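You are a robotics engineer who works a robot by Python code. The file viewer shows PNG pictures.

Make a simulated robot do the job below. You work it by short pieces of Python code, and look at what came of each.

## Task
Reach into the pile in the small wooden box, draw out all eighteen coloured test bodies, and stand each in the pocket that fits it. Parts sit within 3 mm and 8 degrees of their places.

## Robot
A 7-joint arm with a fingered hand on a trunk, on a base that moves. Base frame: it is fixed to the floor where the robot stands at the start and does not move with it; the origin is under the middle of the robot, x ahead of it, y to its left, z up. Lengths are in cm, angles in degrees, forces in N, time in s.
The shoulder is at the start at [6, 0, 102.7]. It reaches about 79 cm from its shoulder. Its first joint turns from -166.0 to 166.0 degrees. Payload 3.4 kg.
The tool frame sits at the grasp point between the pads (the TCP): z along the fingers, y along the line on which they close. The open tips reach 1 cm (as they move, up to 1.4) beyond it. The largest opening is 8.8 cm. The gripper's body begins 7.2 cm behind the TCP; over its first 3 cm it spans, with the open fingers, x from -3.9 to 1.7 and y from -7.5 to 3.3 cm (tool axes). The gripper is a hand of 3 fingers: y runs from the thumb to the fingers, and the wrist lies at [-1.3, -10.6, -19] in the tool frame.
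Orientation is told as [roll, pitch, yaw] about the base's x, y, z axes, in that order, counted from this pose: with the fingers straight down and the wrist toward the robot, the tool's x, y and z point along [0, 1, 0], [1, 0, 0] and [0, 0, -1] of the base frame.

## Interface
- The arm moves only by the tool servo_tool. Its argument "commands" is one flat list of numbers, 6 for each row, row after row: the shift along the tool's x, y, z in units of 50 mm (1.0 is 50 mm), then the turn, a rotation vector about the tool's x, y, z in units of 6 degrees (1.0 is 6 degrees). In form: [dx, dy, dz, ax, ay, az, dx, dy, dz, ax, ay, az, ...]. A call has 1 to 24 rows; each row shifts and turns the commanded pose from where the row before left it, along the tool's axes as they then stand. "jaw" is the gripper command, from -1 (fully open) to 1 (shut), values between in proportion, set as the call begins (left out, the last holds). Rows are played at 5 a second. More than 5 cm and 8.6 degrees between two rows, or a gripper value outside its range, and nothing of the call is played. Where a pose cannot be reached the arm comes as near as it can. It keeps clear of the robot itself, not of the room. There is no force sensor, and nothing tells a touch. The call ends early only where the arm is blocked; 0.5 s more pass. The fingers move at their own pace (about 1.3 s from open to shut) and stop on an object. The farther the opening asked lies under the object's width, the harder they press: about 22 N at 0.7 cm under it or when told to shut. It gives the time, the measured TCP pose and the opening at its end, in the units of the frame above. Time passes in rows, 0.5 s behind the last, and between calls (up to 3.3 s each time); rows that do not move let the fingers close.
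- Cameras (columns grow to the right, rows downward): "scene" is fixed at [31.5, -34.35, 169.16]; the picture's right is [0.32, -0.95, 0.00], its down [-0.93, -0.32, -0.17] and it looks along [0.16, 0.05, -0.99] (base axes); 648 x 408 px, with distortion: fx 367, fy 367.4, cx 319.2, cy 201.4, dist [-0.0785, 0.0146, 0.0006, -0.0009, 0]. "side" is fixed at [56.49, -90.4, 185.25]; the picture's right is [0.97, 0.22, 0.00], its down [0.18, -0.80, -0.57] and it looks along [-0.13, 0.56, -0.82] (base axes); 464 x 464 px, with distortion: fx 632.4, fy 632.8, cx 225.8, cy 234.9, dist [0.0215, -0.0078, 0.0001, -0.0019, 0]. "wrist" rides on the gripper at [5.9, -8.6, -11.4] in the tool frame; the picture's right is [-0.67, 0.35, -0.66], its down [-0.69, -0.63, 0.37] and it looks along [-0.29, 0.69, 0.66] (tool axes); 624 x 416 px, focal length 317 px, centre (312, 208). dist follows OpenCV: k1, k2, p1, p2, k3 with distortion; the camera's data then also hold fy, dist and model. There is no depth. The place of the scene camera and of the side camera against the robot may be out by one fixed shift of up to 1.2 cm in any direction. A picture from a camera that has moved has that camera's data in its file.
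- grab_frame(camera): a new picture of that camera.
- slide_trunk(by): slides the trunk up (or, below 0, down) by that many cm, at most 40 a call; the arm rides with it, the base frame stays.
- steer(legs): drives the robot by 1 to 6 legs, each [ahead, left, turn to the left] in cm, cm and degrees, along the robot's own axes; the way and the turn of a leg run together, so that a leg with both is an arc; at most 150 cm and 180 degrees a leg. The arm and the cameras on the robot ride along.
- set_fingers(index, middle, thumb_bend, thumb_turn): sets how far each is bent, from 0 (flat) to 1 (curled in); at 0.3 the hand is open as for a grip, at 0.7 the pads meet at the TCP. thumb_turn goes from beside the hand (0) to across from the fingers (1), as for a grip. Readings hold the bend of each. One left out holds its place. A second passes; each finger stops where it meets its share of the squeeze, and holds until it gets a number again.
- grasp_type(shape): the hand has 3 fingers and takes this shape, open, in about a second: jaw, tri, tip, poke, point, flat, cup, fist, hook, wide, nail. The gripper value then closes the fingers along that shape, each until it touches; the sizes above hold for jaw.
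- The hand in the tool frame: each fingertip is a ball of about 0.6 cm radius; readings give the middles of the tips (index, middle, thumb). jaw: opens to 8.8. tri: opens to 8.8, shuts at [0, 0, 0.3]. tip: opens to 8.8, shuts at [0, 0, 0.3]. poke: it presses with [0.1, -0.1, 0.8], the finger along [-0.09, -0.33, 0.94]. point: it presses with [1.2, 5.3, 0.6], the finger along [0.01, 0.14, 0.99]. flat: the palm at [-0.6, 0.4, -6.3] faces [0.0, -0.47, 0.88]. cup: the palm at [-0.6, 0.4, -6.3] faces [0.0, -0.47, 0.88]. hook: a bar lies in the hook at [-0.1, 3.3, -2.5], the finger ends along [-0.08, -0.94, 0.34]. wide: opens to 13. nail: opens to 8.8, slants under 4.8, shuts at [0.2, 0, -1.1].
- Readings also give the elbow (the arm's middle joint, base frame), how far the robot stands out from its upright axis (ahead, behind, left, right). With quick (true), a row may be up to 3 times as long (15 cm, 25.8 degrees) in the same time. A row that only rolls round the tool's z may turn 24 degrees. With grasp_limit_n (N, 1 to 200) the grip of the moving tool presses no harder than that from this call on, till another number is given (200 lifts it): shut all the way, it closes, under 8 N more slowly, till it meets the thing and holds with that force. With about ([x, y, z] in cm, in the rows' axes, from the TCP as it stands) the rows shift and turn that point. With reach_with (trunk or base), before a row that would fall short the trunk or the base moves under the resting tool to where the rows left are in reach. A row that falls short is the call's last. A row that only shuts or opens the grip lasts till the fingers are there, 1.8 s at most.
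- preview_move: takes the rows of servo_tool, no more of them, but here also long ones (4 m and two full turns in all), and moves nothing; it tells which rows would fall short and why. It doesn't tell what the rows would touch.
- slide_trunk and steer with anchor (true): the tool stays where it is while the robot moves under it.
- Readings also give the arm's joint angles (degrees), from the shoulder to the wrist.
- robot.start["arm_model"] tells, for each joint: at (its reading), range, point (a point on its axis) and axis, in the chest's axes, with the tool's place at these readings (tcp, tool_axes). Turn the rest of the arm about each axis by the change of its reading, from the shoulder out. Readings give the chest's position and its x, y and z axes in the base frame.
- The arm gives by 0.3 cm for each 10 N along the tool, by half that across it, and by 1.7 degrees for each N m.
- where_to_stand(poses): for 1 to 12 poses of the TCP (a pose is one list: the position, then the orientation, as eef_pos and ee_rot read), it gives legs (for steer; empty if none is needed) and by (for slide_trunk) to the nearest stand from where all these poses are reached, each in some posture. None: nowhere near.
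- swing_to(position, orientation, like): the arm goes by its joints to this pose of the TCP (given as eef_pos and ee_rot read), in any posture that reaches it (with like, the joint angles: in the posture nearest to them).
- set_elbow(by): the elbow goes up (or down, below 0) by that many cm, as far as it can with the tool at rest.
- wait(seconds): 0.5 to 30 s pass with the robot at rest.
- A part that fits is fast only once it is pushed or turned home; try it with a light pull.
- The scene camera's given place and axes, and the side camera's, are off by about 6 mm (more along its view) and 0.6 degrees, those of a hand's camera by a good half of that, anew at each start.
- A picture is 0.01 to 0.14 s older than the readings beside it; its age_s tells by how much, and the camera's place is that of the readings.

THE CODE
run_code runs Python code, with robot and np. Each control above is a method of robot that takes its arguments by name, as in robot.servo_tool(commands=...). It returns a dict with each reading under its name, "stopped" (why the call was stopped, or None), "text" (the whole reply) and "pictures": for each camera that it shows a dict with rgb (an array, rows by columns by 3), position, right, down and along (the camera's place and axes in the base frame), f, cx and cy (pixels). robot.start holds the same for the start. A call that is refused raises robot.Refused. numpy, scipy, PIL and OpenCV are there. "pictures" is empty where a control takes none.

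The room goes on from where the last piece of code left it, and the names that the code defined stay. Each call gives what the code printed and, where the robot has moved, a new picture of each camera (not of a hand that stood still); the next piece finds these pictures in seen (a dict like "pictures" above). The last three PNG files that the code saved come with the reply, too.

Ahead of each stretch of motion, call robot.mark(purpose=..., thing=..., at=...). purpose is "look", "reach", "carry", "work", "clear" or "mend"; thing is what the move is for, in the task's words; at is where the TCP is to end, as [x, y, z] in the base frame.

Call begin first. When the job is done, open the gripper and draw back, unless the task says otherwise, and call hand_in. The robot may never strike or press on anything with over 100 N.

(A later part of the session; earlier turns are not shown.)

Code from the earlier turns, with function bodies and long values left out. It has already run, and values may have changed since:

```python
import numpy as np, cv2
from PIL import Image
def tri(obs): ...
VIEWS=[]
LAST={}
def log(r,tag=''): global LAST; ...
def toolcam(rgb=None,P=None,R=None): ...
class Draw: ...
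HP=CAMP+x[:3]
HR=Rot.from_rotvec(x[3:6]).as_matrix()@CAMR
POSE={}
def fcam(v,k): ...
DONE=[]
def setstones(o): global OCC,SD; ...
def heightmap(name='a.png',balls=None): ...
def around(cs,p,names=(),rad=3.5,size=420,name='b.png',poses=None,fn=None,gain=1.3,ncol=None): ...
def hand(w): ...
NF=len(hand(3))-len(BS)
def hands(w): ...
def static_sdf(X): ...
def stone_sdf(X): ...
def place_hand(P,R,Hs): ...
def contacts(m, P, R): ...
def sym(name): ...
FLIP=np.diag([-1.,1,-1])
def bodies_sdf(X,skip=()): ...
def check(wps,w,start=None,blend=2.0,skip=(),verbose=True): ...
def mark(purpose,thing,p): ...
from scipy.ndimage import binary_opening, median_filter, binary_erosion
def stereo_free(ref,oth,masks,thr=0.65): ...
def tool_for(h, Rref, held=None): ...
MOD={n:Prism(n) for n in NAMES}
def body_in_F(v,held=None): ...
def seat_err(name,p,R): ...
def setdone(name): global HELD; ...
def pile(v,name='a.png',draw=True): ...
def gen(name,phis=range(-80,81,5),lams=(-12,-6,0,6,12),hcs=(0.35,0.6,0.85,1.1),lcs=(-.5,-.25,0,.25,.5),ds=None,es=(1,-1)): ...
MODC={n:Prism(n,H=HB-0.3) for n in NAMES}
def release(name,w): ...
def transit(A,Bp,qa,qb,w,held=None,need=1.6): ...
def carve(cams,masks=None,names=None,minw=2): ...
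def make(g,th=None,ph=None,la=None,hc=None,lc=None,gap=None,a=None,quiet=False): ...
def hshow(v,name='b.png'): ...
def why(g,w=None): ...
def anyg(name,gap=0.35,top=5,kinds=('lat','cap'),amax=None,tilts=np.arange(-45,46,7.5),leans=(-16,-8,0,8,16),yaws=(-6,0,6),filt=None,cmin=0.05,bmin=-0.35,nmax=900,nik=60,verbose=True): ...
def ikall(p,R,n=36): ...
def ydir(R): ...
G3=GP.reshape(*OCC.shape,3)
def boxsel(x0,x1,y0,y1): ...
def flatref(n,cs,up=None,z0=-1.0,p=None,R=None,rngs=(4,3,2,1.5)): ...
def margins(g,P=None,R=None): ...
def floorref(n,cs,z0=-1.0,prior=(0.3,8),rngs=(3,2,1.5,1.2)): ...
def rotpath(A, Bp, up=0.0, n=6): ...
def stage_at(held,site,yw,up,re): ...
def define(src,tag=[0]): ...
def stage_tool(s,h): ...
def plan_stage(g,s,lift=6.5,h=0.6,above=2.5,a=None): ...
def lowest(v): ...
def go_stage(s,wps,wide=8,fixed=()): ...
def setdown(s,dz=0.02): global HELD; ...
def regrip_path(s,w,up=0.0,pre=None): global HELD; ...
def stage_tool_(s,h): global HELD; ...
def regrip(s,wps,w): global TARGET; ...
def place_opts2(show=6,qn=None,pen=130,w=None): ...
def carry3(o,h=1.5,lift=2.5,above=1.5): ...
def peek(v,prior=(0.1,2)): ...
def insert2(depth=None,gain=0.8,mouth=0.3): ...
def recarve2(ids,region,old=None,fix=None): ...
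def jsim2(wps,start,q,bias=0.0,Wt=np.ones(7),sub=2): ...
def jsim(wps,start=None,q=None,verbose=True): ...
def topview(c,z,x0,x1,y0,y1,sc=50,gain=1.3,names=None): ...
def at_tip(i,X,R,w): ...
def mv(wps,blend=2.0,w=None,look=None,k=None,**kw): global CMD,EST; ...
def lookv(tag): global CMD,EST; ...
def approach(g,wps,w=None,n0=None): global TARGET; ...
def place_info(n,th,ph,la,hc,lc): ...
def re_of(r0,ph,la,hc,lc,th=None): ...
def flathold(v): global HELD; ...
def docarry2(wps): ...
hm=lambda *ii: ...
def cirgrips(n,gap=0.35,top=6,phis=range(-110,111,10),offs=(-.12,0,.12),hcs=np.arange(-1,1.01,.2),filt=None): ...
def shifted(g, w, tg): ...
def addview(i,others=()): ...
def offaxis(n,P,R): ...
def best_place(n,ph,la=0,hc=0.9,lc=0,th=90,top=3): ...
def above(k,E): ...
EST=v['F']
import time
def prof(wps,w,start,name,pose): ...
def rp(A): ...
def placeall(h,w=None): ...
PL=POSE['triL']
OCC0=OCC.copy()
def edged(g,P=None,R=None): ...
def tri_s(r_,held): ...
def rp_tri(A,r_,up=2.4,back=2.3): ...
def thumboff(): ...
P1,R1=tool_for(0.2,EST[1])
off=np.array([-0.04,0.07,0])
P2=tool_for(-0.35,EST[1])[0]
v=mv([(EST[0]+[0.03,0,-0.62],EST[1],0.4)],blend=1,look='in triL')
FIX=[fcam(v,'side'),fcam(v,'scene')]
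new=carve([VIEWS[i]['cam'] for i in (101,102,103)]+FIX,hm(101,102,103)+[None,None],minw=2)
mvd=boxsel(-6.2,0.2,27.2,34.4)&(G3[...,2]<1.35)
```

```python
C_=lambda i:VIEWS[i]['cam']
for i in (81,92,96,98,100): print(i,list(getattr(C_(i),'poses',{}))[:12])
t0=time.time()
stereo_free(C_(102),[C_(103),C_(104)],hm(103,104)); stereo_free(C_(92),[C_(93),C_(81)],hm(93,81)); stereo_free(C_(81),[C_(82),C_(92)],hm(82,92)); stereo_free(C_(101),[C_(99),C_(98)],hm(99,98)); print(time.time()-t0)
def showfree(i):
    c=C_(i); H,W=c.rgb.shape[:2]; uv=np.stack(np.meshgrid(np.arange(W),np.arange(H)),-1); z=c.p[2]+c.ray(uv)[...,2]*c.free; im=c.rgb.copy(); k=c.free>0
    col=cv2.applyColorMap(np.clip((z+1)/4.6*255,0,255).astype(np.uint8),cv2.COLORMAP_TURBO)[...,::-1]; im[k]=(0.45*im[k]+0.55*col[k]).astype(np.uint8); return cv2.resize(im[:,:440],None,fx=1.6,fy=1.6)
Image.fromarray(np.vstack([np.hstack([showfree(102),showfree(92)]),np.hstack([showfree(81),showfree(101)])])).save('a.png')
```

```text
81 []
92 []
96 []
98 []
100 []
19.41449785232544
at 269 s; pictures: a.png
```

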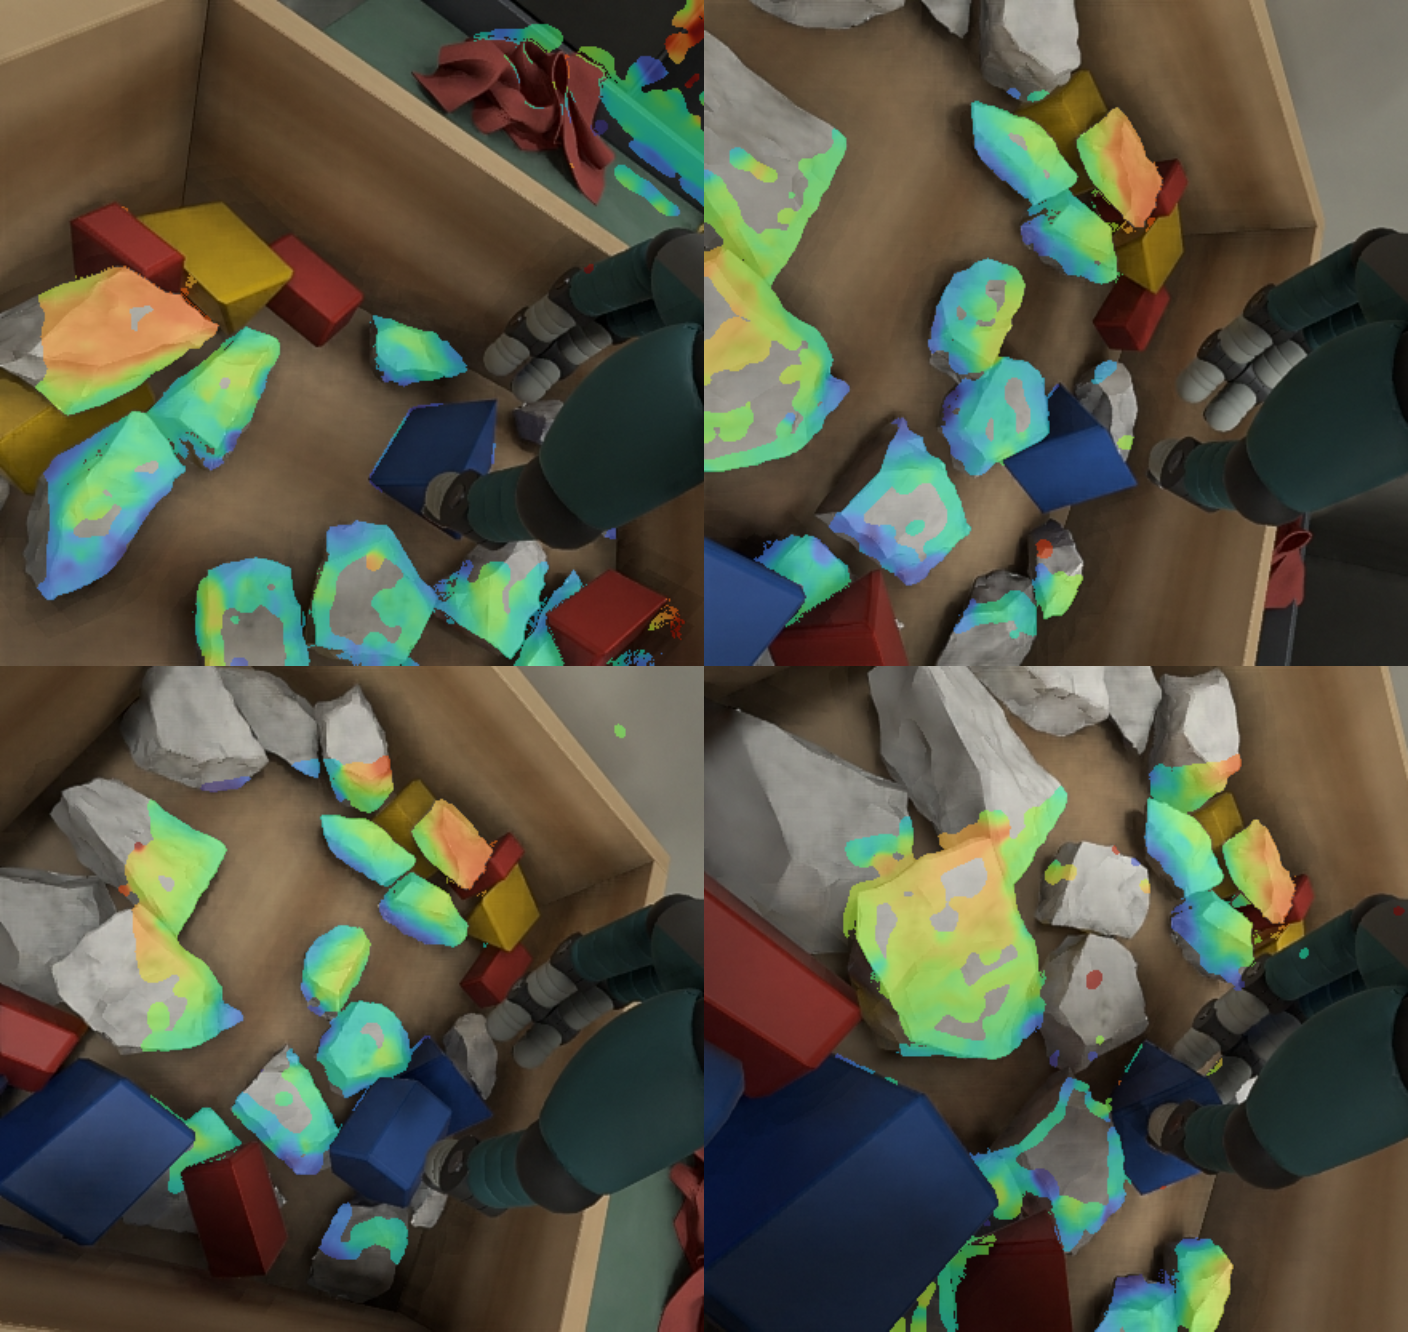

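```python
del C_(101).free
cur_={n:POSE[n] for n in POSE if n not in DONE}
for i in (81,92): C_(i).poses=dict(cur_)
n1=carve([C_(i) for i in (101,102,103)]+FIX,hm(101,102,103)+[None,None],minw=0)
n2=carve([C_(i) for i in (81,92,71)],hm(81,92,71),minw=0)
mvd=boxsel(-6.2,0.2,27.2,34.4); mv2=boxsel(4,7.6,29,33.4); low=(boxsel(-3.8,1.2,20.1,24.8)&(G3[...,2]<0.75))|(boxsel(2.3,7.6,20.1,24.2)&(G3[...,2]<1.0))
o=n1&((OCC0&n2)|(mvd&(G3[...,2]<1.35)&OCC)|(mv2&OCC)|(low&n2)|(boxsel(-5,4,34.3,37.6)&n2&(G3[...,2]<1.5)))
setstones(binary_opening(o,np.ones((3,3,3)))); OCC1=OCC.copy(); heightmap('b.png')
A=anyg('triM',kinds=('edge',),top=3,amax=20)
setstones(OCC1&~(boxsel(0.0,3.6,34,37.45)&(G3[...,2]<1.6))); print('without C'); A=anyg('triM',kinds=('edge',),top=5,amax=20); setstones(OCC1)
```

```text
triM edge s-1.25 P [ 4.44 36.94  1.14] w2.61 ang [9, 0, 1] 25 clr [ 0.31 -0.31 -0.95  0.39] ydir161 tilt36 lean-17 axis [ 0.79 -0.   -0.62] [17, 62, 51, 84, -7, 49, -159]
triM edge s-1.68 P [ 4.51 37.19  1.34] w2.64 ang [7, 10, 16] 36 clr [ 0.1  -0.18 -0.8   0.27] ydir171 tilt34 lean-14 axis [ 0.78  0.17 -0.61] [-16, 55, 3, 72, -142, -69, -7]
without C
triM edge s-1.25 P [ 4.44 36.94  1.14] w2.61 ang [9, 0, 1] 25 clr [ 0.31 -0.31 -0.95  0.39] ydir161 tilt36 lean-17 axis [ 0.79 -0.   -0.62] [17, 62, 51, 84, -7, 49, -159]
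triM edge s-1.68 P [ 4.51 37.19  1.34] w2.64 ang [7, 10, 16] 36 clr [ 0.1  -0.18 -0.8   0.27] ydir171 tilt34 lean-14 axis [ 0.78  0.17 -0.61] [-16, 55, 3, 72, -142, -69, -7]
at 269 s; pictures: b.png
```

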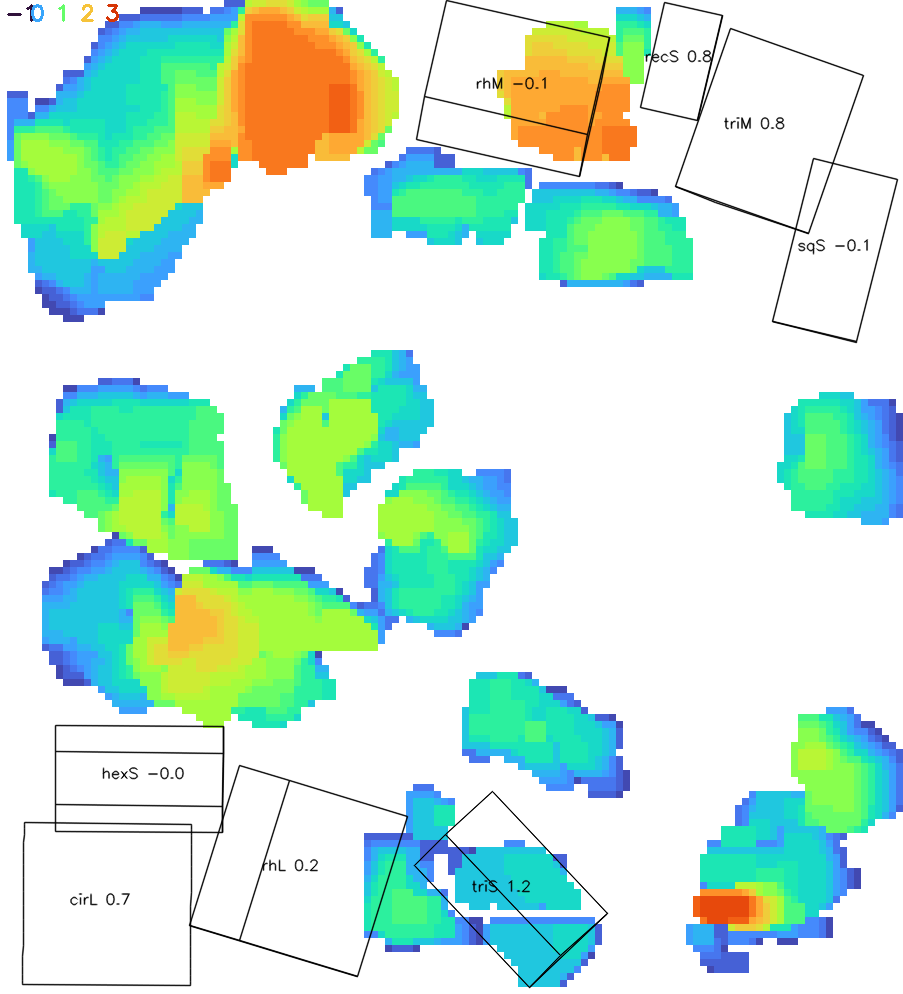

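```python
h=A[0]; why(h); X=place_hand(h['P'][None],h['R'][None],hands([h['w']+0.7]))[0]; r=hands([h['w']+0.7])[0,:,3]
for i in range(NF): print(i,X[i],'stone %.2f bodies %.2f static %.2f'%(stone_sdf(X[i:i+1])[0]-r[i],bodies_sdf(X[None,i:i+1],('triM',))[0,0]-r[i],static_sdf(X[i:i+1])[0]-r[i]))
for n in ('triM','recS','sqS','rhM'): print(n,(MOD[n].V@POSE[n][1].T+POSE[n][0]).round(2).tolist())
```

```text
static 0.31 back 0.0 sphere 2 [ 6.62 36.35  1.58];   bodies -0.31 back 0.0 sphere 1 [ 2.55 38.53  0.77];   self 0.30 back 0.0 sphere 2 [ 6.62 36.35  1.58];   stones -0.95 back 0.0 sphere 14 [ 0.8  38.05  1.94]; a [-0.42 -0.5   0.76]
0 [ 2.5  37.37 -0.04] stone -0.20 bodies 0.82 static 0.38
1 [ 2.55 38.53  0.77] stone 0.44 bodies -0.31 static 1.19
2 [ 6.62 36.35  1.58] stone 2.95 bodies 0.10 static 0.31
3 [ 1.17 37.24  0.2 ] stone -0.58 bodies 0.10 static 0.52
4 [-0.18 36.33  1.5 ] stone 0.07 bodies 1.46 static 1.70
5 [ 0.27 36.63  1.07] stone -0.38 bodies 0.96 static 1.31
6 [ 0.71 36.93  0.64] stone -0.63 bodies 0.46 static 0.92
7 [-0.44 33.97  4.39] stone 2.88 bodies 8.10 static 4.49
8 [-0.37 34.56  3.67] stone 1.95 bodies 8.12 static 3.79
9 [-0.31 35.15  2.95] stone 1.21 bodies 3.12 static 3.10
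10 [-0.24 35.74  2.22] stone 0.61 bodies 2.28 static 2.40
11 [ 1.39 38.23  1.55] stone -0.72 bodies 0.14 static 1.87
12 [-0.33 37.72  2.69] stone -0.36 bodies 1.22 static 2.66
13 [ 0.24 37.89  2.31] stone -0.83 bodies 0.79 static 2.53
14 [ 0.8  38.05  1.94] stone -0.95 bodies 0.36 static 2.22
15 [-0.89 35.47  5.65] stone 4.01 bodies 8.10 static 4.81
16 [-0.75 36.03  4.91] stone 2.79 bodies 8.12 static 4.27
17 [-0.61 36.59  4.17] stone 1.61 bodies 3.03 static 3.73
18 [-0.47 37.16  3.43] stone 0.53 bodies 2.12 static 3.20
19 [ 6.26 35.44  2.95] stone 2.83 bodies 1.29 static 0.49
20 [ 6.44 35.89  2.26] stone 2.86 bodies 0.69 static 0.40
21 [ 5.52 33.94  5.15] stone 3.76 bodies 8.08 static 1.11
22 [ 5.76 34.43  4.43] stone 3.35 bodies 2.67 static 0.91
23 [ 6.01 34.93  3.7 ] stone 2.99 bodies 1.99 static 0.70
24 [ 2.44 33.36  6.78] stone 5.15 bodies 7.75 static 3.86
25 [ 3.21 33.5   6.37] stone 4.78 bodies 7.62 static 2.96
26 [ 3.98 33.65  5.97] stone 4.39 bodies 7.62 static 2.19
27 [ 4.75 33.79  5.56] stone 3.93 bodies 7.79 static 1.59
triM [[3.66, 36.89, -0.98], [5.65, 36.21, 1.3], [2.8, 37.22, 1.98], [4.85, 40.28, -1.0], [6.84, 39.6, 1.28], [3.99, 40.61, 1.96]]
recS [[3.27, 38.64, 2.59], [3.8, 40.89, 2.59], [2.57, 41.18, 2.59], [2.04, 38.92, 2.59], [3.28, 38.64, -1.0], [3.81, 40.89, -1.0], [2.58, 41.18, -1.0], [2.05, 38.92, -1.0]]
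sqS [[6.68, 33.88, -0.98], [6.68, 33.9, 0.88], [4.88, 34.34, 0.88], [4.88, 34.33, -0.98], [7.54, 37.37, -1.0], [7.55, 37.38, 0.85], [5.75, 37.83, 0.85], [5.74, 37.81, -1.0]]
rhM [[0.91, 38.35, 0.9], [0.74, 37.44, -1.01], [1.22, 39.5, -1.01], [1.39, 40.41, 0.9], [-2.58, 39.16, 0.83], [-2.75, 38.25, -1.08], [-2.28, 40.31, -1.08], [-2.11, 41.22, 0.83]]
at 269 s; pictures: none, as the robot has not moved
```

```python
PM=POSE['triM']; noC=OCC1&~(boxsel(-0.2,3.6,34,37.45)&(G3[...,2]<1.6)); setstones(noC)
def edge_grip(name,ph,hc=1.0,dth=0,la=0,ydir0=160,end=(0,-1,0),gap=0.35,a=None,quiet=False):
    m=MODC[name]; p,Rb=POSE[name]; yd=np.array([np.cos(np.radians(ydir0)),np.sin(np.radians(ydir0)),0]); T=max([Rb@F@Sy for F in(np.eye(3),FLIP) for Sy in sym(name)],key=lambda A:3*(A[:,2]@end)+A[:,1]@yd)
    G,P,R=gen(name,ds=[90+dth],es=(1,),phis=[ph],lams=[la],hcs=[hc],lcs=np.arange(-0.9,0.91,0.02)); P,w,an,C,y=contacts(m,P,R); j=an[:,2].argmin()
    h=make(dict(name=name,G=G[j],T=T,gap=gap,k=0,a=np.array([0,0,1.])),quiet=True); h['a']=-h['R'][:,2]*0.5+[0,0,0.5] if a is None else np.array(a,float); h['a']/=np.linalg.norm(h['a']); h=make(h,quiet=quiet); return h
for dy in (2.5,3.2):
    POSE['triM']=(PM[0]+np.array([-0.27,-0.96,0])*dy,PM[1])
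    for ph,dth in ((50,0),(45,0),(55,0),(50,6),(50,-6)):
        h=edge_grip('triM',ph,dth=dth); qs,cq=ikall(h['P'],h['R'],72); print(dy,'ydir %.0f'%ydir(h['R']),h['R'][2],[(qs[j].round().astype(int).tolist(),round(cq[j])) for j in np.argsort(cq)[:2]]); why(h)
placeall(edge_grip('triM',50,quiet=True)); placeall(edge_grip('triM',45,quiet=True)); POSE['triM']=PM; setstones(OCC1)
```

```text
G [90.  50.   0.   1.  -0.1] w2.62 ang [0. 0. 0.] axial [1.47 0.4  1.09] margin +x-x+z-z [0.4 0.4 0.3 0.3] clr [0.03 0.08 0.83] dz0.00 tips z [0.05 0.9  1.47]
2.5 ydir 161 [-0.61 -0.3  -0.74] [([-14, 46, 0, 89, -132, -59, -16], 0), ([-19, 47, -7, 89, -127, -61, -18], 5)]
   static 0.33 back 0.0 sphere 69 [ 6.52 20.84  8.9 ];   bodies 0.08 back 0.0 sphere 2 [ 6.03 34.19  1.58];   self 0.12 back 2.0 sphere 0 [ 1.46 34.66  1.81];   stones 0.83 back 0.0 sphere 3 [ 0.58 35.07  0.17]; a [-0.23 -0.28  0.93]
G [90.  45.   0.   1.  -0.1] w2.62 ang [0. 0. 1.] axial [1.43 0.45 1.08] margin +x-x+z-z [0.4 0.4 0.4 0.4] clr [-1.15  0.08  0.86] dz0.00 tips z [0.01 0.95 1.47]
2.5 ydir 161 [-0.67 -0.3  -0.68] [([-12, 47, 1, 90, 52, 59, 157], 1), ([-12, 47, 1, 90, -128, -59, -23], 1)]
   static -0.85 back 0.0 sphere 69 [ 6.69 20.33  7.84];   bodies 0.08 back 0.0 sphere 2 [ 6.03 34.2   1.57];   self 0.14 back 2.0 sphere 0 [ 1.47 34.61  1.75];   stones 0.86 back 0.0 sphere 3 [ 0.6  35.05  0.08]; a [-0.24 -0.32  0.92]
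G [90.  55.   0.   1.  -0.1] w2.62 ang [0. 0. 1.] axial [1.5  0.36 1.1 ] margin +x-x+z-z [0.5 0.4 0.3 0.3] clr [0.41 0.09 0.8 ] dz0.00 tips z [0.09 0.85 1.48]
2.5 ydir 161 [-0.54 -0.3  -0.79] [([-17, 46, -1, 87, -135, -59, -9], 1), ([-11, 46, 6, 87, -141, -56, -6], 4)]
   static 0.41 back 0.0 sphere 0 [ 1.89 35.2  -0.01];   bodies 0.09 back 0.0 sphere 2 [ 6.02 34.18  1.59];   self 0.11 back 2.0 sphere 0 [ 1.45 34.72  1.88];   stones 0.80 back 0.0 sphere 3 [ 0.56 35.09  0.26]; a [-0.22 -0.24  0.95]
G [96.   50.    0.    1.    0.08] w2.62 ang [6. 6. 1.] axial [1.47 0.4  1.09] margin +x-x+z-z [0.4 0.4 0.3 0.3] clr [0.03 0.18 0.43] dz0.00 tips z [-0.25  0.56  1.54]
2.5 ydir 161 [-0.58 -0.4  -0.71] [([-15, 43, 0, 94, -131, -52, -20], 0), ([-21, 44, -7, 94, 54, 54, 158], 5)]
   static 0.03 back 0.0 sphere 3 [ 0.71 35.02 -0.29];   bodies 0.18 back 0.0 sphere 2 [ 6.   34.2   1.68];   self 0.15 back 1.2 sphere 0 [ 1.74 34.84  0.72];   stones 0.43 back 0.0 sphere 14 [ 0.15 35.83  1.39]; a [-0.27 -0.27  0.92]
G [84.   50.    0.    1.   -0.28] w2.65 ang [6. 6. 1.] axial [1.47 0.4  1.09] margin +x-x+z-z [0.4 0.4 0.3 0.3] clr [-0.74 -0.01  0.74] dz0.00 tips z [0.36 1.24 1.41]
2.5 ydir 161 [-0.62 -0.2  -0.76] [([-13, 50, 0, 84, -132, -65, -13], 0), ([-17, 50, -6, 84, -127, -68, -15], 4)]
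   static -0.44 back 0.0 sphere 69 [ 7.22 20.59  8.25];   bodies -0.01 back 0.0 sphere 2 [ 6.08 34.17  1.49];   self 0.18 back 1.2 sphere 0 [ 1.52 34.93  1.41];   stones 0.74 back 0.0 sphere 3 [ 0.45 35.11  0.64]; a [-0.19 -0.29  0.94]
G [90.  50.   0.   1.  -0.1] w2.62 ang [0. 0. 0.] axial [1.47 0.4  1.09] margin +x-x+z-z [0.4 0.4 0.3 0.3] clr [-0.16  0.28  0.68] dz0.00 tips z [0.05 0.9  1.47]
3.2 ydir 161 [-0.61 -0.3  -0.74] [([-13, 46, 1, 90, -132, -58, -17], 1), ([-18, 46, -6, 90, -127, -61, -19], 4)]
   static 0.14 back 0.0 sphere 69 [ 6.33 20.17  8.9 ];   bodies 0.28 back 0.0 sphere 2 [ 5.84 33.52  1.58];   self 0.12 back 2.0 sphere 0 [ 1.27 33.99  1.81];   stones 0.68 back 0.0 sphere 2 [ 5.84 33.52  1.58]; a [-0.23 -0.28  0.93]
G [90.  45.   0.   1.  -0.1] w2.62 ang [0. 0. 1.] axial [1.43 0.45 1.08] margin +x-x+z-z [0.4 0.4 0.4 0.4] clr [-1.22  0.27  0.68] dz0.00 tips z [0.01 0.95 1.47]
3.2 ydir 161 [-0.67 -0.3  -0.68] [([-10, 47, 2, 91, 52, 59, 156], 1), ([-10, 47, 2, 91, -128, -59, -24], 1)]
   static -0.92 back 0.0 sphere 69 [ 6.5  19.65  7.84];   bodies 0.27 back 0.0 sphere 2 [ 5.85 33.53  1.57];   self 0.14 back 2.0 sphere 0 [ 1.28 33.94  1.75];   stones 0.68 back 0.0 sphere 2 [ 5.85 33.53  1.57]; a [-0.24 -0.32  0.92]
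G [90.  55.   0.   1.  -0.1] w2.62 ang [0. 0. 1.] axial [1.5  0.36 1.1 ] margin +x-x+z-z [0.5 0.4 0.3 0.3] clr [0.41 0.3  0.68] dz0.00 tips z [0.09 0.85 1.48]
3.2 ydir 161 [-0.54 -0.3  -0.79] [([-15, 46, 0, 89, -136, -58, -9], 0), ([-10, 46, 7, 89, -141, -56, -6], 5)]
   static 0.41 back 0.0 sphere 0 [ 1.7  34.53 -0.01];   bodies 0.30 back 0.0 sphere 2 [ 5.84 33.51  1.59];   self 0.11 back 2.0 sphere 0 [ 1.26 34.04  1.88];   stones 0.68 back 0.0 sphere 2 [ 5.84 33.51  1.59]; a [-0.22 -0.24  0.95]
G [96.   50.    0.    1.    0.08] w2.62 ang [6. 6. 1.] axial [1.47 0.4  1.09] margin +x-x+z-z [0.4 0.4 0.3 0.3] clr [0.03 0.36 0.75] dz0.00 tips z [-0.25  0.56  1.54]
3.2 ydir 161 [-0.58 -0.4  -0.71] [([-14, 43, 1, 95, -131, -51, -20], 1), ([-20, 43, -7, 95, 54, 54, 157], 5)]
   static 0.03 back 0.0 sphere 3 [ 0.53 34.34 -0.29];   bodies 0.36 back 0.0 sphere 2 [ 5.81 33.53  1.68];   self 0.15 back 1.2 sphere 0 [ 1.55 34.17  0.72];   stones 0.75 back 0.0 sphere 2 [ 5.81 33.53  1.68]; a [-0.27 -0.27  0.92]
G [84.   50.    0.    1.   -0.28] w2.65 ang [6. 6. 1.] axial [1.47 0.4  1.09] margin +x-x+z-z [0.4 0.4 0.3 0.3] clr [-0.81  0.22  0.6 ] dz0.00 tips z [0.36 1.24 1.41]
3.2 ydir 161 [-0.62 -0.2  -0.76] [([-12, 49, 1, 85, -132, -65, -13], 1), ([-16, 49, -6, 85, -127, -68, -16], 4)]
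   static -0.51 back 0.0 sphere 69 [ 7.03 19.92  8.25];   bodies 0.22 back 0.0 sphere 2 [ 5.89 33.5   1.49];   self 0.18 back 1.2 sphere 0 [ 1.33 34.26  1.41];   stones 0.60 back 0.0 sphere 2 [ 5.89 33.5   1.49]; a [-0.19 -0.29  0.94]
   k 0 ydir 90 tips 0.34 links 0.94 far 3.80 bodies 3.80@68 [([13, 56, -1, 84, 28, 94, -98], 6), ([17, 56, 5, 84, 24, 93, -95], 9)]
   k 1 ydir -150 tips 0.34 links 0.39 far -1.84 bodies 3.80@68 [([-31, 44, 2, 111, -37, 79, -133], 1), ([-31, 44, 2, 111, 143, -79, 47], 1)]
   k 2 ydir -30 tips 0.34 links 0.94 far -1.86 bodies 3.80@68 []
   k 0 ydir 90 tips 0.38 links 1.08 far 3.80 bodies 3.80@68 [([13, 53, -1, 89, 28, 90, -101], 1), ([17, 53, 5, 89, 24, 88, -98], 3)]
   k 1 ydir -150 tips 0.38 links 0.75 far -1.63 bodies 3.80@68 [([-29, 41, 1, 112, -35, 77, -138], 1), ([-29, 41, 1, 112, 145, -77, 42], 1)]
   k 2 ydir -30 tips 0.38 links 1.08 far -0.77 bodies 3.80@68 []
at 269 s; pictures: none, as the robot has not moved
```

```python
print(hand(0.0).round(2).tolist()[NF:])
```

```text
[[-1.0, 2.0, -6.8, 1.35], [0.4, 2.0, -6.8, 1.35], [-1.4, 0.6, -7.62, 1.45], [-0.55, 0.6, -7.62, 1.45], [0.3, 0.6, -7.62, 1.45], [-1.9, -0.8, -8.45, 1.6], [-0.85, -0.8, -8.45, 1.6], [0.2, -0.8, -8.45, 1.6], [-2.3, -2.2, -9.27, 1.7], [-1.15, -2.2, -9.27, 1.7], [0.0, -2.2, -9.27, 1.7], [-2.2, -3.6, -10.1, 1.9], [-1.2, -3.6, -10.1, 1.9], [-0.2, -3.6, -10.1, 1.9], [1.43, -5.31, -11.95, 0.95], [1.07, -6.39, -11.14, 0.95], [0.08, -7.18, -10.55, 0.95], [-1.27, -7.47, -10.33, 0.95], [-2.62, -7.18, -10.55, 0.95], [-3.61, -6.39, -11.14, 0.95], [-3.97, -5.31, -11.95, 0.95], [-3.61, -4.23, -12.76, 0.95], [-2.62, -3.44, -13.35, 0.95], [-1.27, -3.15, -13.57, 0.95], [0.08, -3.44, -13.35, 0.95], [1.07, -4.23, -12.76, 0.95], [1.63, -6.15, -13.07, 0.95], [1.24, -7.31, -12.2, 0.95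], [0.18, -8.16, -11.56, 0.95], [-1.27, -8.47, -11.33, 0.95], [-2.72, -8.16, -11.56, 0.95], [-3.78, -7.31, -12.2, 0.95], [-4.17, -6.15, -13.07, 0.95], [-3.78, -4.99, -13.94, 0.95], [-2.72, -4.14, -14.58, 0.95], [-1.27, -3.83, -14.81, 0.95], [0.18, -4.14, -14.58, 0.95], [1.24, -4.99, -13.94, 0.95], [-1.27, -7.47, -14.83, 3.7], [-1.27, -9.09, -16.99, 3.8], [-1.27, -10.59, -18.99, 5.2], [6.1, -9.1, -11.9, 1.3], [6.5, -10.2, -12.8, 1.5], [4.6, -8.7, -12.9, 0.8], [3.2, -7.7, -13.0, 0.8], [4.6, -10.2, -15.0, 1.0]]
at 269 s; pictures: none, as the robot has not moved
```

```python
POKE=hand(0.0).copy(); SHAPE='jaw'
POKE[[0,3,6,5,4,10,9,8,7],:3]=[(0.13,0.09,0.25),(0.27,0.53,-0.97),(0.35,0.78,-1.65),(0.43,1.02,-2.3),(0.52,1.27,-2.95),(0.62,1.58,-3.7),(0.73,1.88,-4.5),(0.84,2.2,-5.25),(0.95,2.5,-6.0)]
POKE[[1,11,14,13,12,18,17,16,15],:3]=[(-0.8,-1.3,-2.6),(-0.85,-0.2,-2.0),(-0.87,0.5,-2.25),(-0.88,1.15,-2.5),(-0.9,1.8,-2.8),(-0.91,2.1,-3.7),(-0.92,2.4,-4.6),(-0.94,2.7,-5.5),(-0.95,3.0,-6.4)]
POKE[[2,20,19,23,22,21],:3]=[(0,-2,-1.7),(0,-2.5,-2.2),(0,-3,-2.7),(0,-3.3,-3.2),(0,-3.5,-3.7),(0,-3.6,-4.3)]
define('''
def hands(w):
    H=HT[np.clip(np.round(np.asarray(w)*10).astype(int),0,len(WG)-1)]
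    return H if SHAPE=='jaw' else np.broadcast_to(POKE,H.shape).copy()
''')
define('''
def Rpoke(yd,lean=(0,0)):
    # finger pointing down, its back toward the compass angle yd, its root leaning by (x,y) degrees
    f=-np.array([np.tan(np.radians(lean[0])),np.tan(np.radians(lean[1])),1.]); f/=np.linalg.norm(f); b=np.array([np.cos(np.radians(yd)),np.sin(np.radians(yd)),0]); b-=f*(b@f); b/=np.linalg.norm(b)
    ft=POKE[0,:3]-POKE[7,:3]; ft/=np.linalg.norm(ft); bt=np.array([0,1.,0]); bt-=ft*(bt@ft); bt/=np.linalg.norm(bt)
    return np.c_[np.cross(b,f),b,f]@np.c_[np.cross(bt,ft),bt,ft].T
''')
define('''
def ptip(X,R): return np.array(X,float)-R@POKE[0,:3]
''')
define('''
def pwhy(X,R,skip=()):
    H=POKE; Y=ptip(X,R)+H[:,:3]@R.T; r=H[:,3]; o=''
    for k,c in(('static',static_sdf(Y)-r),('bodies',bodies_sdf(Y[None],skip)[0]-r),('stones',stone_sdf(Y[:NF])-r[:NF])): j=1+c[1:].argmin(); o+=' %s tip %.2f rest %.2f@%d;'%(k,c[0],c[j],j)
    print(np.round(X,2),o)
''')
Rp=Rpoke(85,(-12,-6)); print(Rp[2],ydir(Rp))
for X in [(1.8,37.05,0.75),(1.8,36.9,1.0),(1.8,32.5,0.3),(5.65,40.5,1.95),(4.85,37.6,1.95)]: pwhy(X,Rp)
qs,cq=ikall(ptip((1.8,37,5),Rp),Rp,36); print([(q.round().astype(int).tolist(),round(c)) for q,c in zip(qs,cq) if c<15])
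```

```text
[-0.08  0.46 -0.89] 90.978692219276
[ 1.8  37.05  0.75]  static tip 1.17 rest 0.36@68; bodies tip 0.72 rest 0.61@3; stones tip -0.33 rest 0.15@3;
[ 1.8 36.9  1. ]  static tip 1.42 rest 0.37@70; bodies tip 0.68 rest 0.69@3; stones tip -0.36 rest 0.32@3;
[ 1.8 32.5  0.3]  static tip 0.72 rest -1.47@57; bodies tip 8.42 rest 3.80@68; stones tip 2.01 rest 1.54@22;
[ 5.65 40.5   1.95]  static tip 0.10 rest -0.22@12; bodies tip -0.01 rest 0.67@2; stones tip 3.01 rest 2.62@19;
[ 4.85 37.6   1.95]  static tip 2.12 rest 0.29@46; bodies tip -0.21 rest 0.89@3; stones tip 1.95 rest 1.87@19;
[([-14, 42, -4, 102, 88, 63, -145], 3), ([-14, 42, -4, 102, -92, -63, 35], 3), ([-1, 43, 11, 102, -100, -55, 36], 8), ([-1, 43, 11, 102, 80, 55, -144], 8), ([-26, 44, -18, 102, 95, 70, -145], 13), ([-26, 44, -18, 102, -85, -70, 35], 13)]
at 269 s; pictures: none, as the robot has not moved
```

```python
define('''
def pbest(Xs,yds,lxs,lys,skip=(),q0=None,top=3,nostone=False,need=0.7):
    out=[]; Xs=np.array(Xs,float); r=POKE[:,3]; mg=np.r_[np.zeros(NF),np.full(len(r)-NF,0.3)]
    for yd in yds:
        for lx in lxs:
            for ly in lys:
                R=Rpoke(yd,(lx,ly)); Y=(Xs-R@POKE[0,:3])[:,None]+POKE[:,:3]@R.T; st=(static_sdf(Y)-r-mg)[:,1:]; bd=(bodies_sdf(Y,skip)-r)[:,1:]; so=(stone_sdf(Y[:,:NF])-r[:NF])[:,1:]; k=np.ones(len(r)-1); k[[2,5]]=0
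                c=min((st+0.35*(1-k)).min(),(bd+0.35*(1-k)).min(),9 if nostone else (so+0.35*(1-k[:NF-1])).min()); out.append([min(c,need),c,yd,lx,ly,R])
    out.sort(key=lambda o:-o[0]); res=[]
    for o in out[:60]:
        if o[0]<out[0][0]-0.15: break
        qs,cq=ikall(ptip(Xs[0],o[5]),o[5],24)
        if not len(qs): continue
        c=cq+(0 if q0 is None else np.linalg.norm((qs-q0)*QW,axis=1)); j=c.argmin(); res.append((c[j]-300*o[0],o,qs[j]))
    res.sort(key=lambda a:a[0])
    for c,o,q in res[:top]: print('clr %.2f'%o[1],o[2:5],'cost %.0f'%c,q.round().astype(int).tolist())
    return res
''')
q0=np.array([-14,42,-4,102,-100,-50,35.])
print('C start'); pbest([(1.8,37.2,1.0),(1.8,37.2,3)],range(50,131,20),range(-20,11,10),range(-10,25,5),q0=q0)
print('C end'); pbest([(1.8,32.5,0.3)],range(50,131,20),range(-20,11,10),range(-10,31,5),q0=q0,need=1.2)
print('triM'); pbest([(5.65,40.5,1.95),(5.65,40.5,4),(4.85,37.6,1.95)],range(50,131,20),range(-30,1,5),range(-25,6,5),q0=q0);
```

```text
C start
clr 0.42 [70, 10, -5] cost -104 [-13, 49, -3, 99, -90, -58, 58]
clr 0.34 [70, 0, -5] cost -83 [-14, 46, -3, 105, -81, -56, 42]
clr 0.36 [50, 10, -5] cost -79 [-18, 41, -3, 113, -66, -45, 51]
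C end
clr 1.22 [90, -20, 15] cost -349 [-16, 38, -4, 108, -101, -43, 33]
clr 1.30 [90, -10, 10] cost -347 [-13, 44, -4, 99, -109, -53, 45]
clr 1.61 [70, 0, 10] cost -345 [-13, 40, -3, 108, -95, -44, 51]
triM
clr 0.11 [70, -10, -5] cost -10 [-19, 49, -4, 98, -74, -54, 35]
clr 0.10 [70, -15, -5] cost -3 [-19, 48, -4, 100, -70, -55, 27]
clr 0.01 [70, -20, -5] cost 26 [-20, 48, -4, 102, -66, -55, 19]
at 269 s; pictures: none, as the robot has not moved
```

```python
Rs=Rpoke(72,(4,-4)); Pt=ptip((1.8,36.6,9.5),Rs); P,R=EST; p1=P+[0,0,2.8]
tr=transit((p1,R),(Pt,Rs),np.array(LAST['joint angles']),np.array([-13,45,-3,100,-88,-56,50.]),4.05); wps=[(p1,R,2.2)]+tr[:6]
check(wps,4.05); jsim(wps); print(wps[-1][0],ydir(wps[-1][1]))
release('triL',4.05); mark('reach','the pile (stone in front of the yellow triangle)',ptip((1.8,37.2,1.0),Rs)); mv(wps)
r=log(robot.grasp_type(shape='poke')); SHAPE='poke'; print(r['fingertips'],r['bend'],r['time']); v=lookv('poke')
def fn(d):
    for t in POKE[:NF+14]: d.ball(v['F'][0]+v['F'][1]@t[:3],t[3])
around([v['cam'],fcam(v,'side'),fcam(v,'scene')],v['F'][0]+v['F'][1]@[0,0,-3],[],7.5,520,'a.png',fn=fn)
```

```text
transit up,d4,pw (12, 10, 0.7) clear 2.5 len 37 zmax 11.6
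{'static': '0.80@0/50 s1', 'bodies': '0.18@0/50 s0', 'stones': '7.02@48/50 s2'}
jsim step 5 travel [10, 20, 17, 13, 21, 6, 24] end [16, 25, 11, 116, -90, -46, 76] margin 27 |q6|min 41 arm clr 2.0 elbow [-25.   8.  46.]
[ 5.79 23.32 11.56] 30.49118553948042
open 3.88 270.1
rows 10 t 273.4 at [ 5.9  23.3  11.33] err [ 0.11 -0.03 -0.23] deg 0.25 w 3.91 q [10, 25, 4, 116, -89, -48, 76]
[[0.13, 0.59, 0.42], [-0.77, -0.29, -3.55], [1.03, 0.25, -3.25]] [0.68, 0.9, 1.0, 0.93] 275.0
loc n=184/214 F [ 5.92 23.2  11.45] vs reading [ 0.04 -0.01  0.05] sd [0.05 0.02 0.04]
view 115 true-est [ 0.13 -0.13 -0.11] true-CMD [ 0.15 -0.08 -0.16]
at 275 s; pictures: scene, wrist, side, a.png
```

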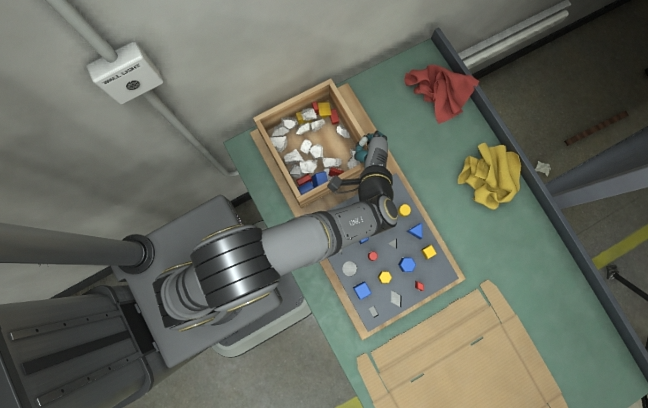

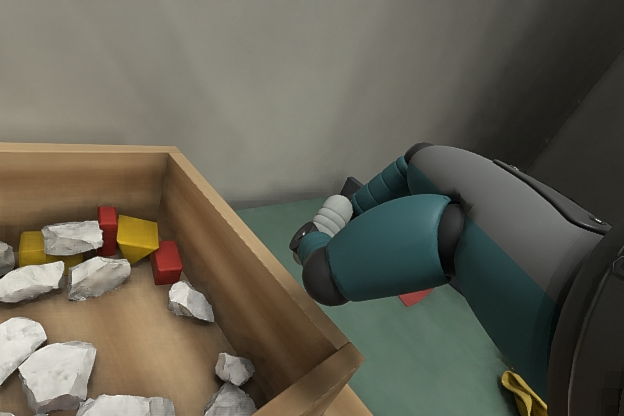

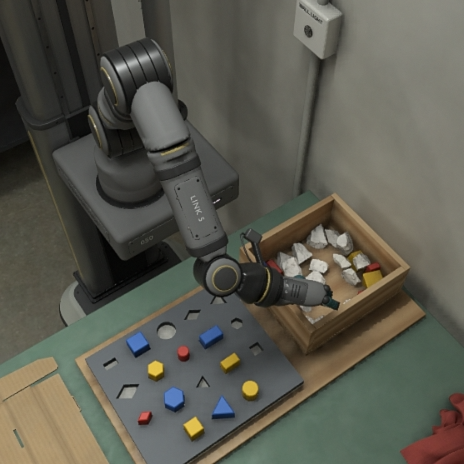

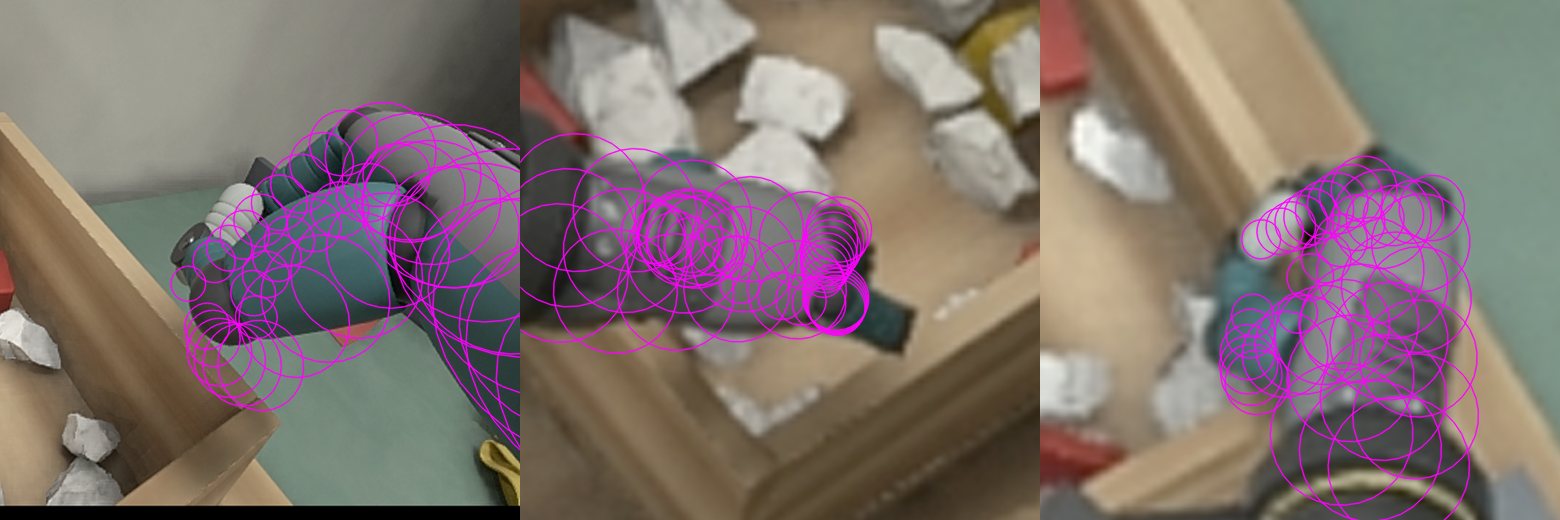

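```python
v=lookv('poke'); print(LAST['fingertips'],LAST['bend'],v['F'][1].round(2).tolist())
def fn(d):
    for t in LAST['fingertips']: d.ball(v['F'][0]+v['F'][1]@t,0.58)
    for t in POKE[[7,15]]: d.ball(v['F'][0]+v['F'][1]@t[:3],t[3],(0,255,255))
around([v['cam'],fcam(v,'side'),fcam(v,'scene')],v['F'][0]+v['F'][1]@[0,1,-3],[],6,560,'a.png',fn=fn)
```

```text
loc n=184/216 F [ 5.93 23.2  11.45] vs reading [ 0.04 -0.01  0.05] sd [0.05 0.02 0.04]
view 116 true-est [ 0. -0.  0.] true-CMD [ 0.13 -0.07 -0.13]
[[0.13, 0.59, 0.42], [-0.77, -0.29, -3.55], [1.03, 0.25, -3.25]] [0.68, 0.9, 1.0, 0.93] [[-0.57, 0.82, 0.01], [0.7, 0.48, 0.54], [0.43, 0.32, -0.84]]
at 275 s; pictures: a.png
```

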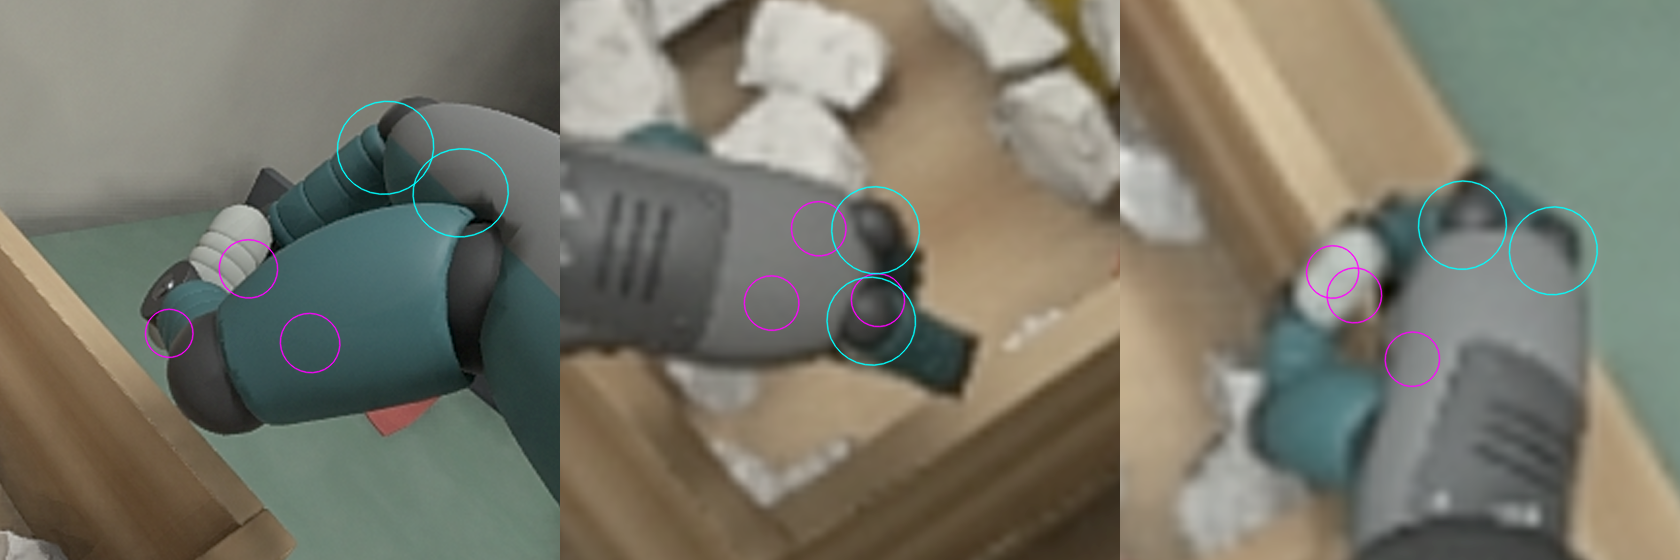

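```python
pf,Rf=v['F']; cw,cs_,cc=v['cam'],fcam(v,'side'),fcam(v,'scene')
ims=[]
for c,b in((cw,(280,150,440,310)),(cs_,(300,270,350,320)),(cc,(345,120,395,170))):
    d=Draw(c,b,560/(b[2]-b[0]),1.3); im=d.im.copy(); st=20 if b[2]-b[0]>60 else 5; k=560/(b[2]-b[0])
    for x in range(b[0],b[2],st):
        cv2.putText(im,str(x),(int((x-b[0])*k),12),0,.4,(255,255,0),1)
        for y in range(b[1],b[3],st): cv2.drawMarker(im,(int((x+.5-b[0])*k),int((y+.5-b[1])*k)),(255,0,255),cv2.MARKER_CROSS,4,1); cv2.putText(im,str(y),(0,int((y-b[1])*k)+8),0,.4,(255,255,0),1)
    ims.append(im[:558,:558])
Image.fromarray(np.hstack(ims)).save('a.png')
```

```text
at 275 s; pictures: a.png
```

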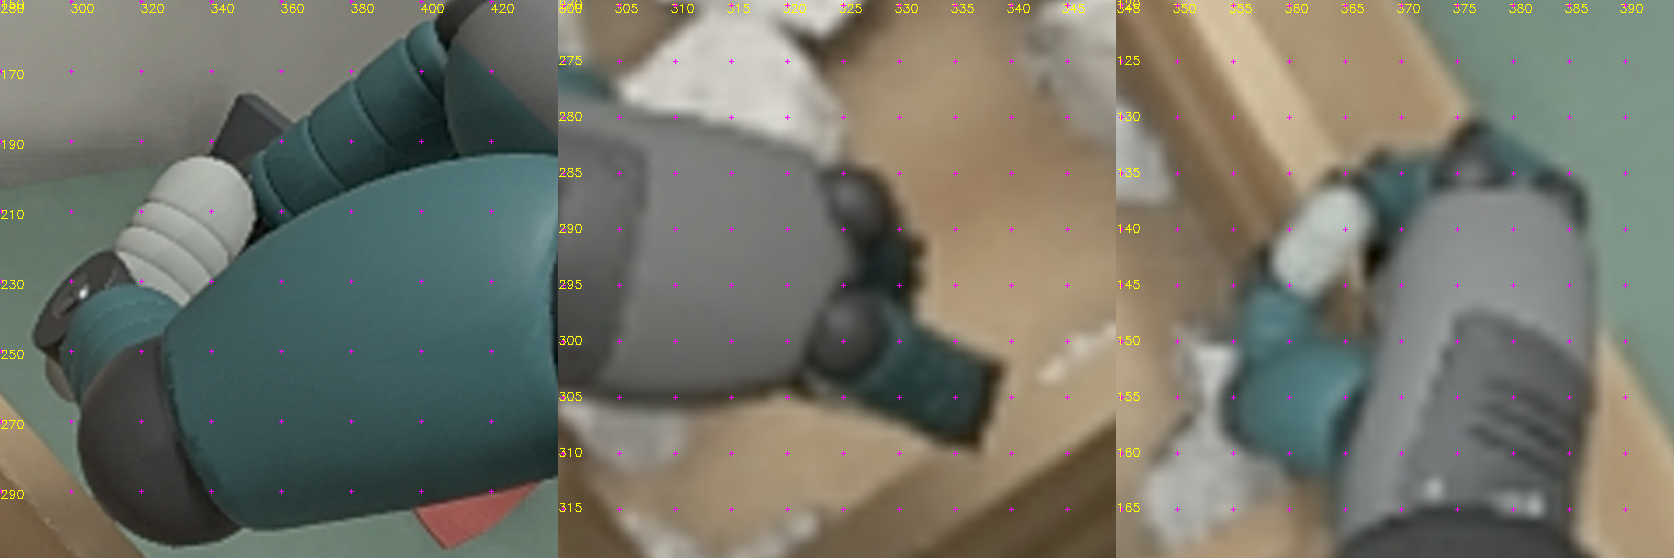

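```python
for nm,obs in (('mid PIP corner',[(cw,(349,176)),(cs_,(338.3,302)),(cc,(376.5,130.7))]),('thumb knuckle',[(cw,(325,274)),(cc,(358,156))]),('thumb 2',[(cw,(302,238)),(cc,(359,146.5))]),('white pad',[(cw,(336,208)),(cc,(363.5,140.5))])):
    X,res=tri([(c,np.array(u,float)) for c,u in obs]); print(nm,(X-pf)@Rf,res)
```

```text
mid PIP corner [ 0.15  3.99 -2.54] [array([14.4, 16.5]), array([ 1.7, -3.7]), array([-1.5, -1.6])]
thumb knuckle [ 1.26 -2.85 -4.11] [array([2.5, 2. ]), array([-0.4, -0.3])]
thumb 2 [ 1.67 -0.98 -2.52] [array([6.2, 3.5]), array([-1.1, -0.7])]
white pad [ 1.62  0.59 -3.43] [array([1.2, 0.7]), array([-0.2, -0.2])]
at 275 s; pictures: none, as the robot has not moved
```

```python
d=cs_.ray(np.array([337.3,305.7]))@Rf; o=(cs_.p-pf)@Rf; ts=np.arange(60,110,0.02); X=o+ts[:,None]*d; M=POKE[15,:3]; e=np.abs(np.linalg.norm(X-M,axis=1)-4.3); 
for j in np.argsort(e)[:6]: print(X[j],e[j].round(3))
d2=toolcam(cw.rgb,HP,HR); print(d2.proj(np.array([[-0.5,4.3,-2.3],[-0.5,4.8,-2.3],[-0.5,5.3,-2.6],[-0.5,4.3,-3]])))
```

```text
[-1.7   6.09 -9.29] 0.0
[-1.11  3.68 -2.15] 0.005
[-1.11  3.69 -2.17] 0.012
[-1.7   6.09 -9.27] 0.017
[-1.7   6.1  -9.31] 0.018
[-1.11  3.67 -2.13] 0.023
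[[368.99 199.27]
 [371.1  193.62]
 [377.4  185.97]
 [379.4  194.12]]
at 275 s; pictures: none, as the robot has not moved
```

```python
POKE[[0,3,6,5,4,10,9,8,7],:3]=[(0.13,0.59,0.42),(0.28,1.1,-0.75),(0.36,1.35,-1.35),(0.44,1.55,-1.9),(0.52,1.75,-2.45),(0.62,1.95,-3.35),(0.73,2.13,-4.25),(0.84,2.3,-5.1),(0.95,2.5,-6.0)]
POKE[[1,11,14,13,12,18,17,16,15],:3]=[(-0.77,-0.29,-3.55),(-0.85,0.7,-2.4),(-0.9,1.45,-2.45),(-0.98,2.2,-2.5),(-1.05,2.9,-2.6),(-1.03,2.93,-3.55),(-1.0,2.95,-4.5),(-0.98,2.98,-5.45),(-0.95,3.0,-6.4)]
POKE[[2,20,19,23,22,21],:3]=[(1.3,0.4,-3.3),(1.5,-0.3,-2.9),(1.5,-1.0,-2.6),(1.4,-1.6,-3.0),(1.3,-2.2,-3.5),(1.2,-2.8,-4.1)]
POKE[24:28,:3]=[(-0.2,-1.0,-6.9),(0.2,-1.5,-6.2),(0.55,-2.0,-5.5),(0.9,-2.4,-4.8)]
q0=np.array([-5,35,0,110,-95,-50,55.])
print('C start'); pbest([(1.8,37.35,1.0),(1.8,37.35,3)],range(-30,181,15),range(-20,21,10),range(-25,25,5),q0=q0,top=4)
print('C end'); pbest([(1.8,32.5,0.3)],range(-30,181,15),range(-20,21,10),range(-10,31,10),q0=q0,need=1.0)
print('triM'); pbest([(5.65,40.5,1.95),(5.65,40.5,4),(4.85,37.6,1.95)],range(-45,211,15),range(-40,11,5),range(-40,6,5),q0=q0,top=6);
```

```text
C start
clr 0.52 [165, -20, -25] cost -48 [-17, 68, 4, 50, -147, -91, 18]
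clr 0.60 [-30, 0, -25] cost -46 [-28, 36, 17, 120, 68, -42, 3]
clr 0.60 [-30, 0, -20] cost -40 [-32, 36, 15, 117, 76, -44, -6]
clr 0.45 [-15, 10, -25] cost -31 [-41, 32, -6, 124, 33, -23, 28]
C end
clr 1.89 [75, 0, 10] cost -282 [-14, 40, -4, 103, -107, -45, 60]
clr 1.47 [75, -10, 10] cost -281 [-15, 37, -3, 111, -93, -40, 40]
clr 1.74 [60, 0, 10] cost -278 [-17, 35, -4, 114, -86, -34, 50]
triM
clr 0.17 [-30, 5, -40] cost 57 [-44, 37, -9, 114, 34, -22, 45]
clr 0.03 [-15, 0, -40] cost 79 [-38, 40, -3, 118, 17, -40, 51]
clr 0.07 [-15, -5, -35] cost 79 [-42, 41, -4, 118, 30, -41, 40]
clr 0.06 [-15, 0, -35] cost 79 [-41, 39, -5, 117, 25, -35, 43]
clr 0.09 [-30, 0, -40] cost 83 [-45, 38, -8, 115, 39, -28, 43]
clr 0.04 [-30, 10, -40] cost 103 [-43, 37, -10, 113, 29, -16, 49]
at 275 s; pictures: none, as the robot has not moved
```

```python
r=log(robot.grasp_type(shape='point')); print(r['fingertips'],r['bend'],r['time']); v=lookv('point')
T0=np.array(r['fingertips'][0]); Mc=np.array([0.95,2.5,-6.0]); dd=np.array([0.01,0.14,0.99]); DIP=T0-dd*1.3; PIP=DIP-np.array([0.03,0.3,0.95])*2.1; print(PIP,np.linalg.norm(PIP-Mc))
POKE[[0,3,6,5,4,10,9,8,7],:3]=[T0,DIP,DIP+(PIP-DIP)/3,DIP+(PIP-DIP)*2/3,PIP]+[PIP+(Mc-PIP)*k/4 for k in (1,2,3,4)]
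def fn(d):
    for t in r['fingertips']: d.ball(v['F'][0]+v['F'][1]@t,0.58)
    for t in POKE[[3,4,9,7,12,21]]: d.ball(v['F'][0]+v['F'][1]@t[:3],t[3],(0,255,255))
around([v['cam'],fcam(v,'side'),fcam(v,'scene')],v['F'][0]+v['F'][1]@[0,2,-3],[],6,560,'a.png',fn=fn)
```

```text
[[1.17, 5.42, -0.12], [-0.87, -0.64, -4.33], [1.62, 2.67, -2.23]] [0.27, 0.96, 0.96, 0.58] 276.6
loc n=178/214 F [ 5.92 23.19 11.45] vs reading [ 0.04 -0.01  0.05] sd [0.05 0.02 0.04]
view 117 true-est [-0. -0. -0.] true-CMD [ 0.1  -0.06 -0.1 ]
[ 1.09  4.61 -3.4 ] 3.34873170021129
at 277 s; pictures: scene, wrist, side, a.png
```

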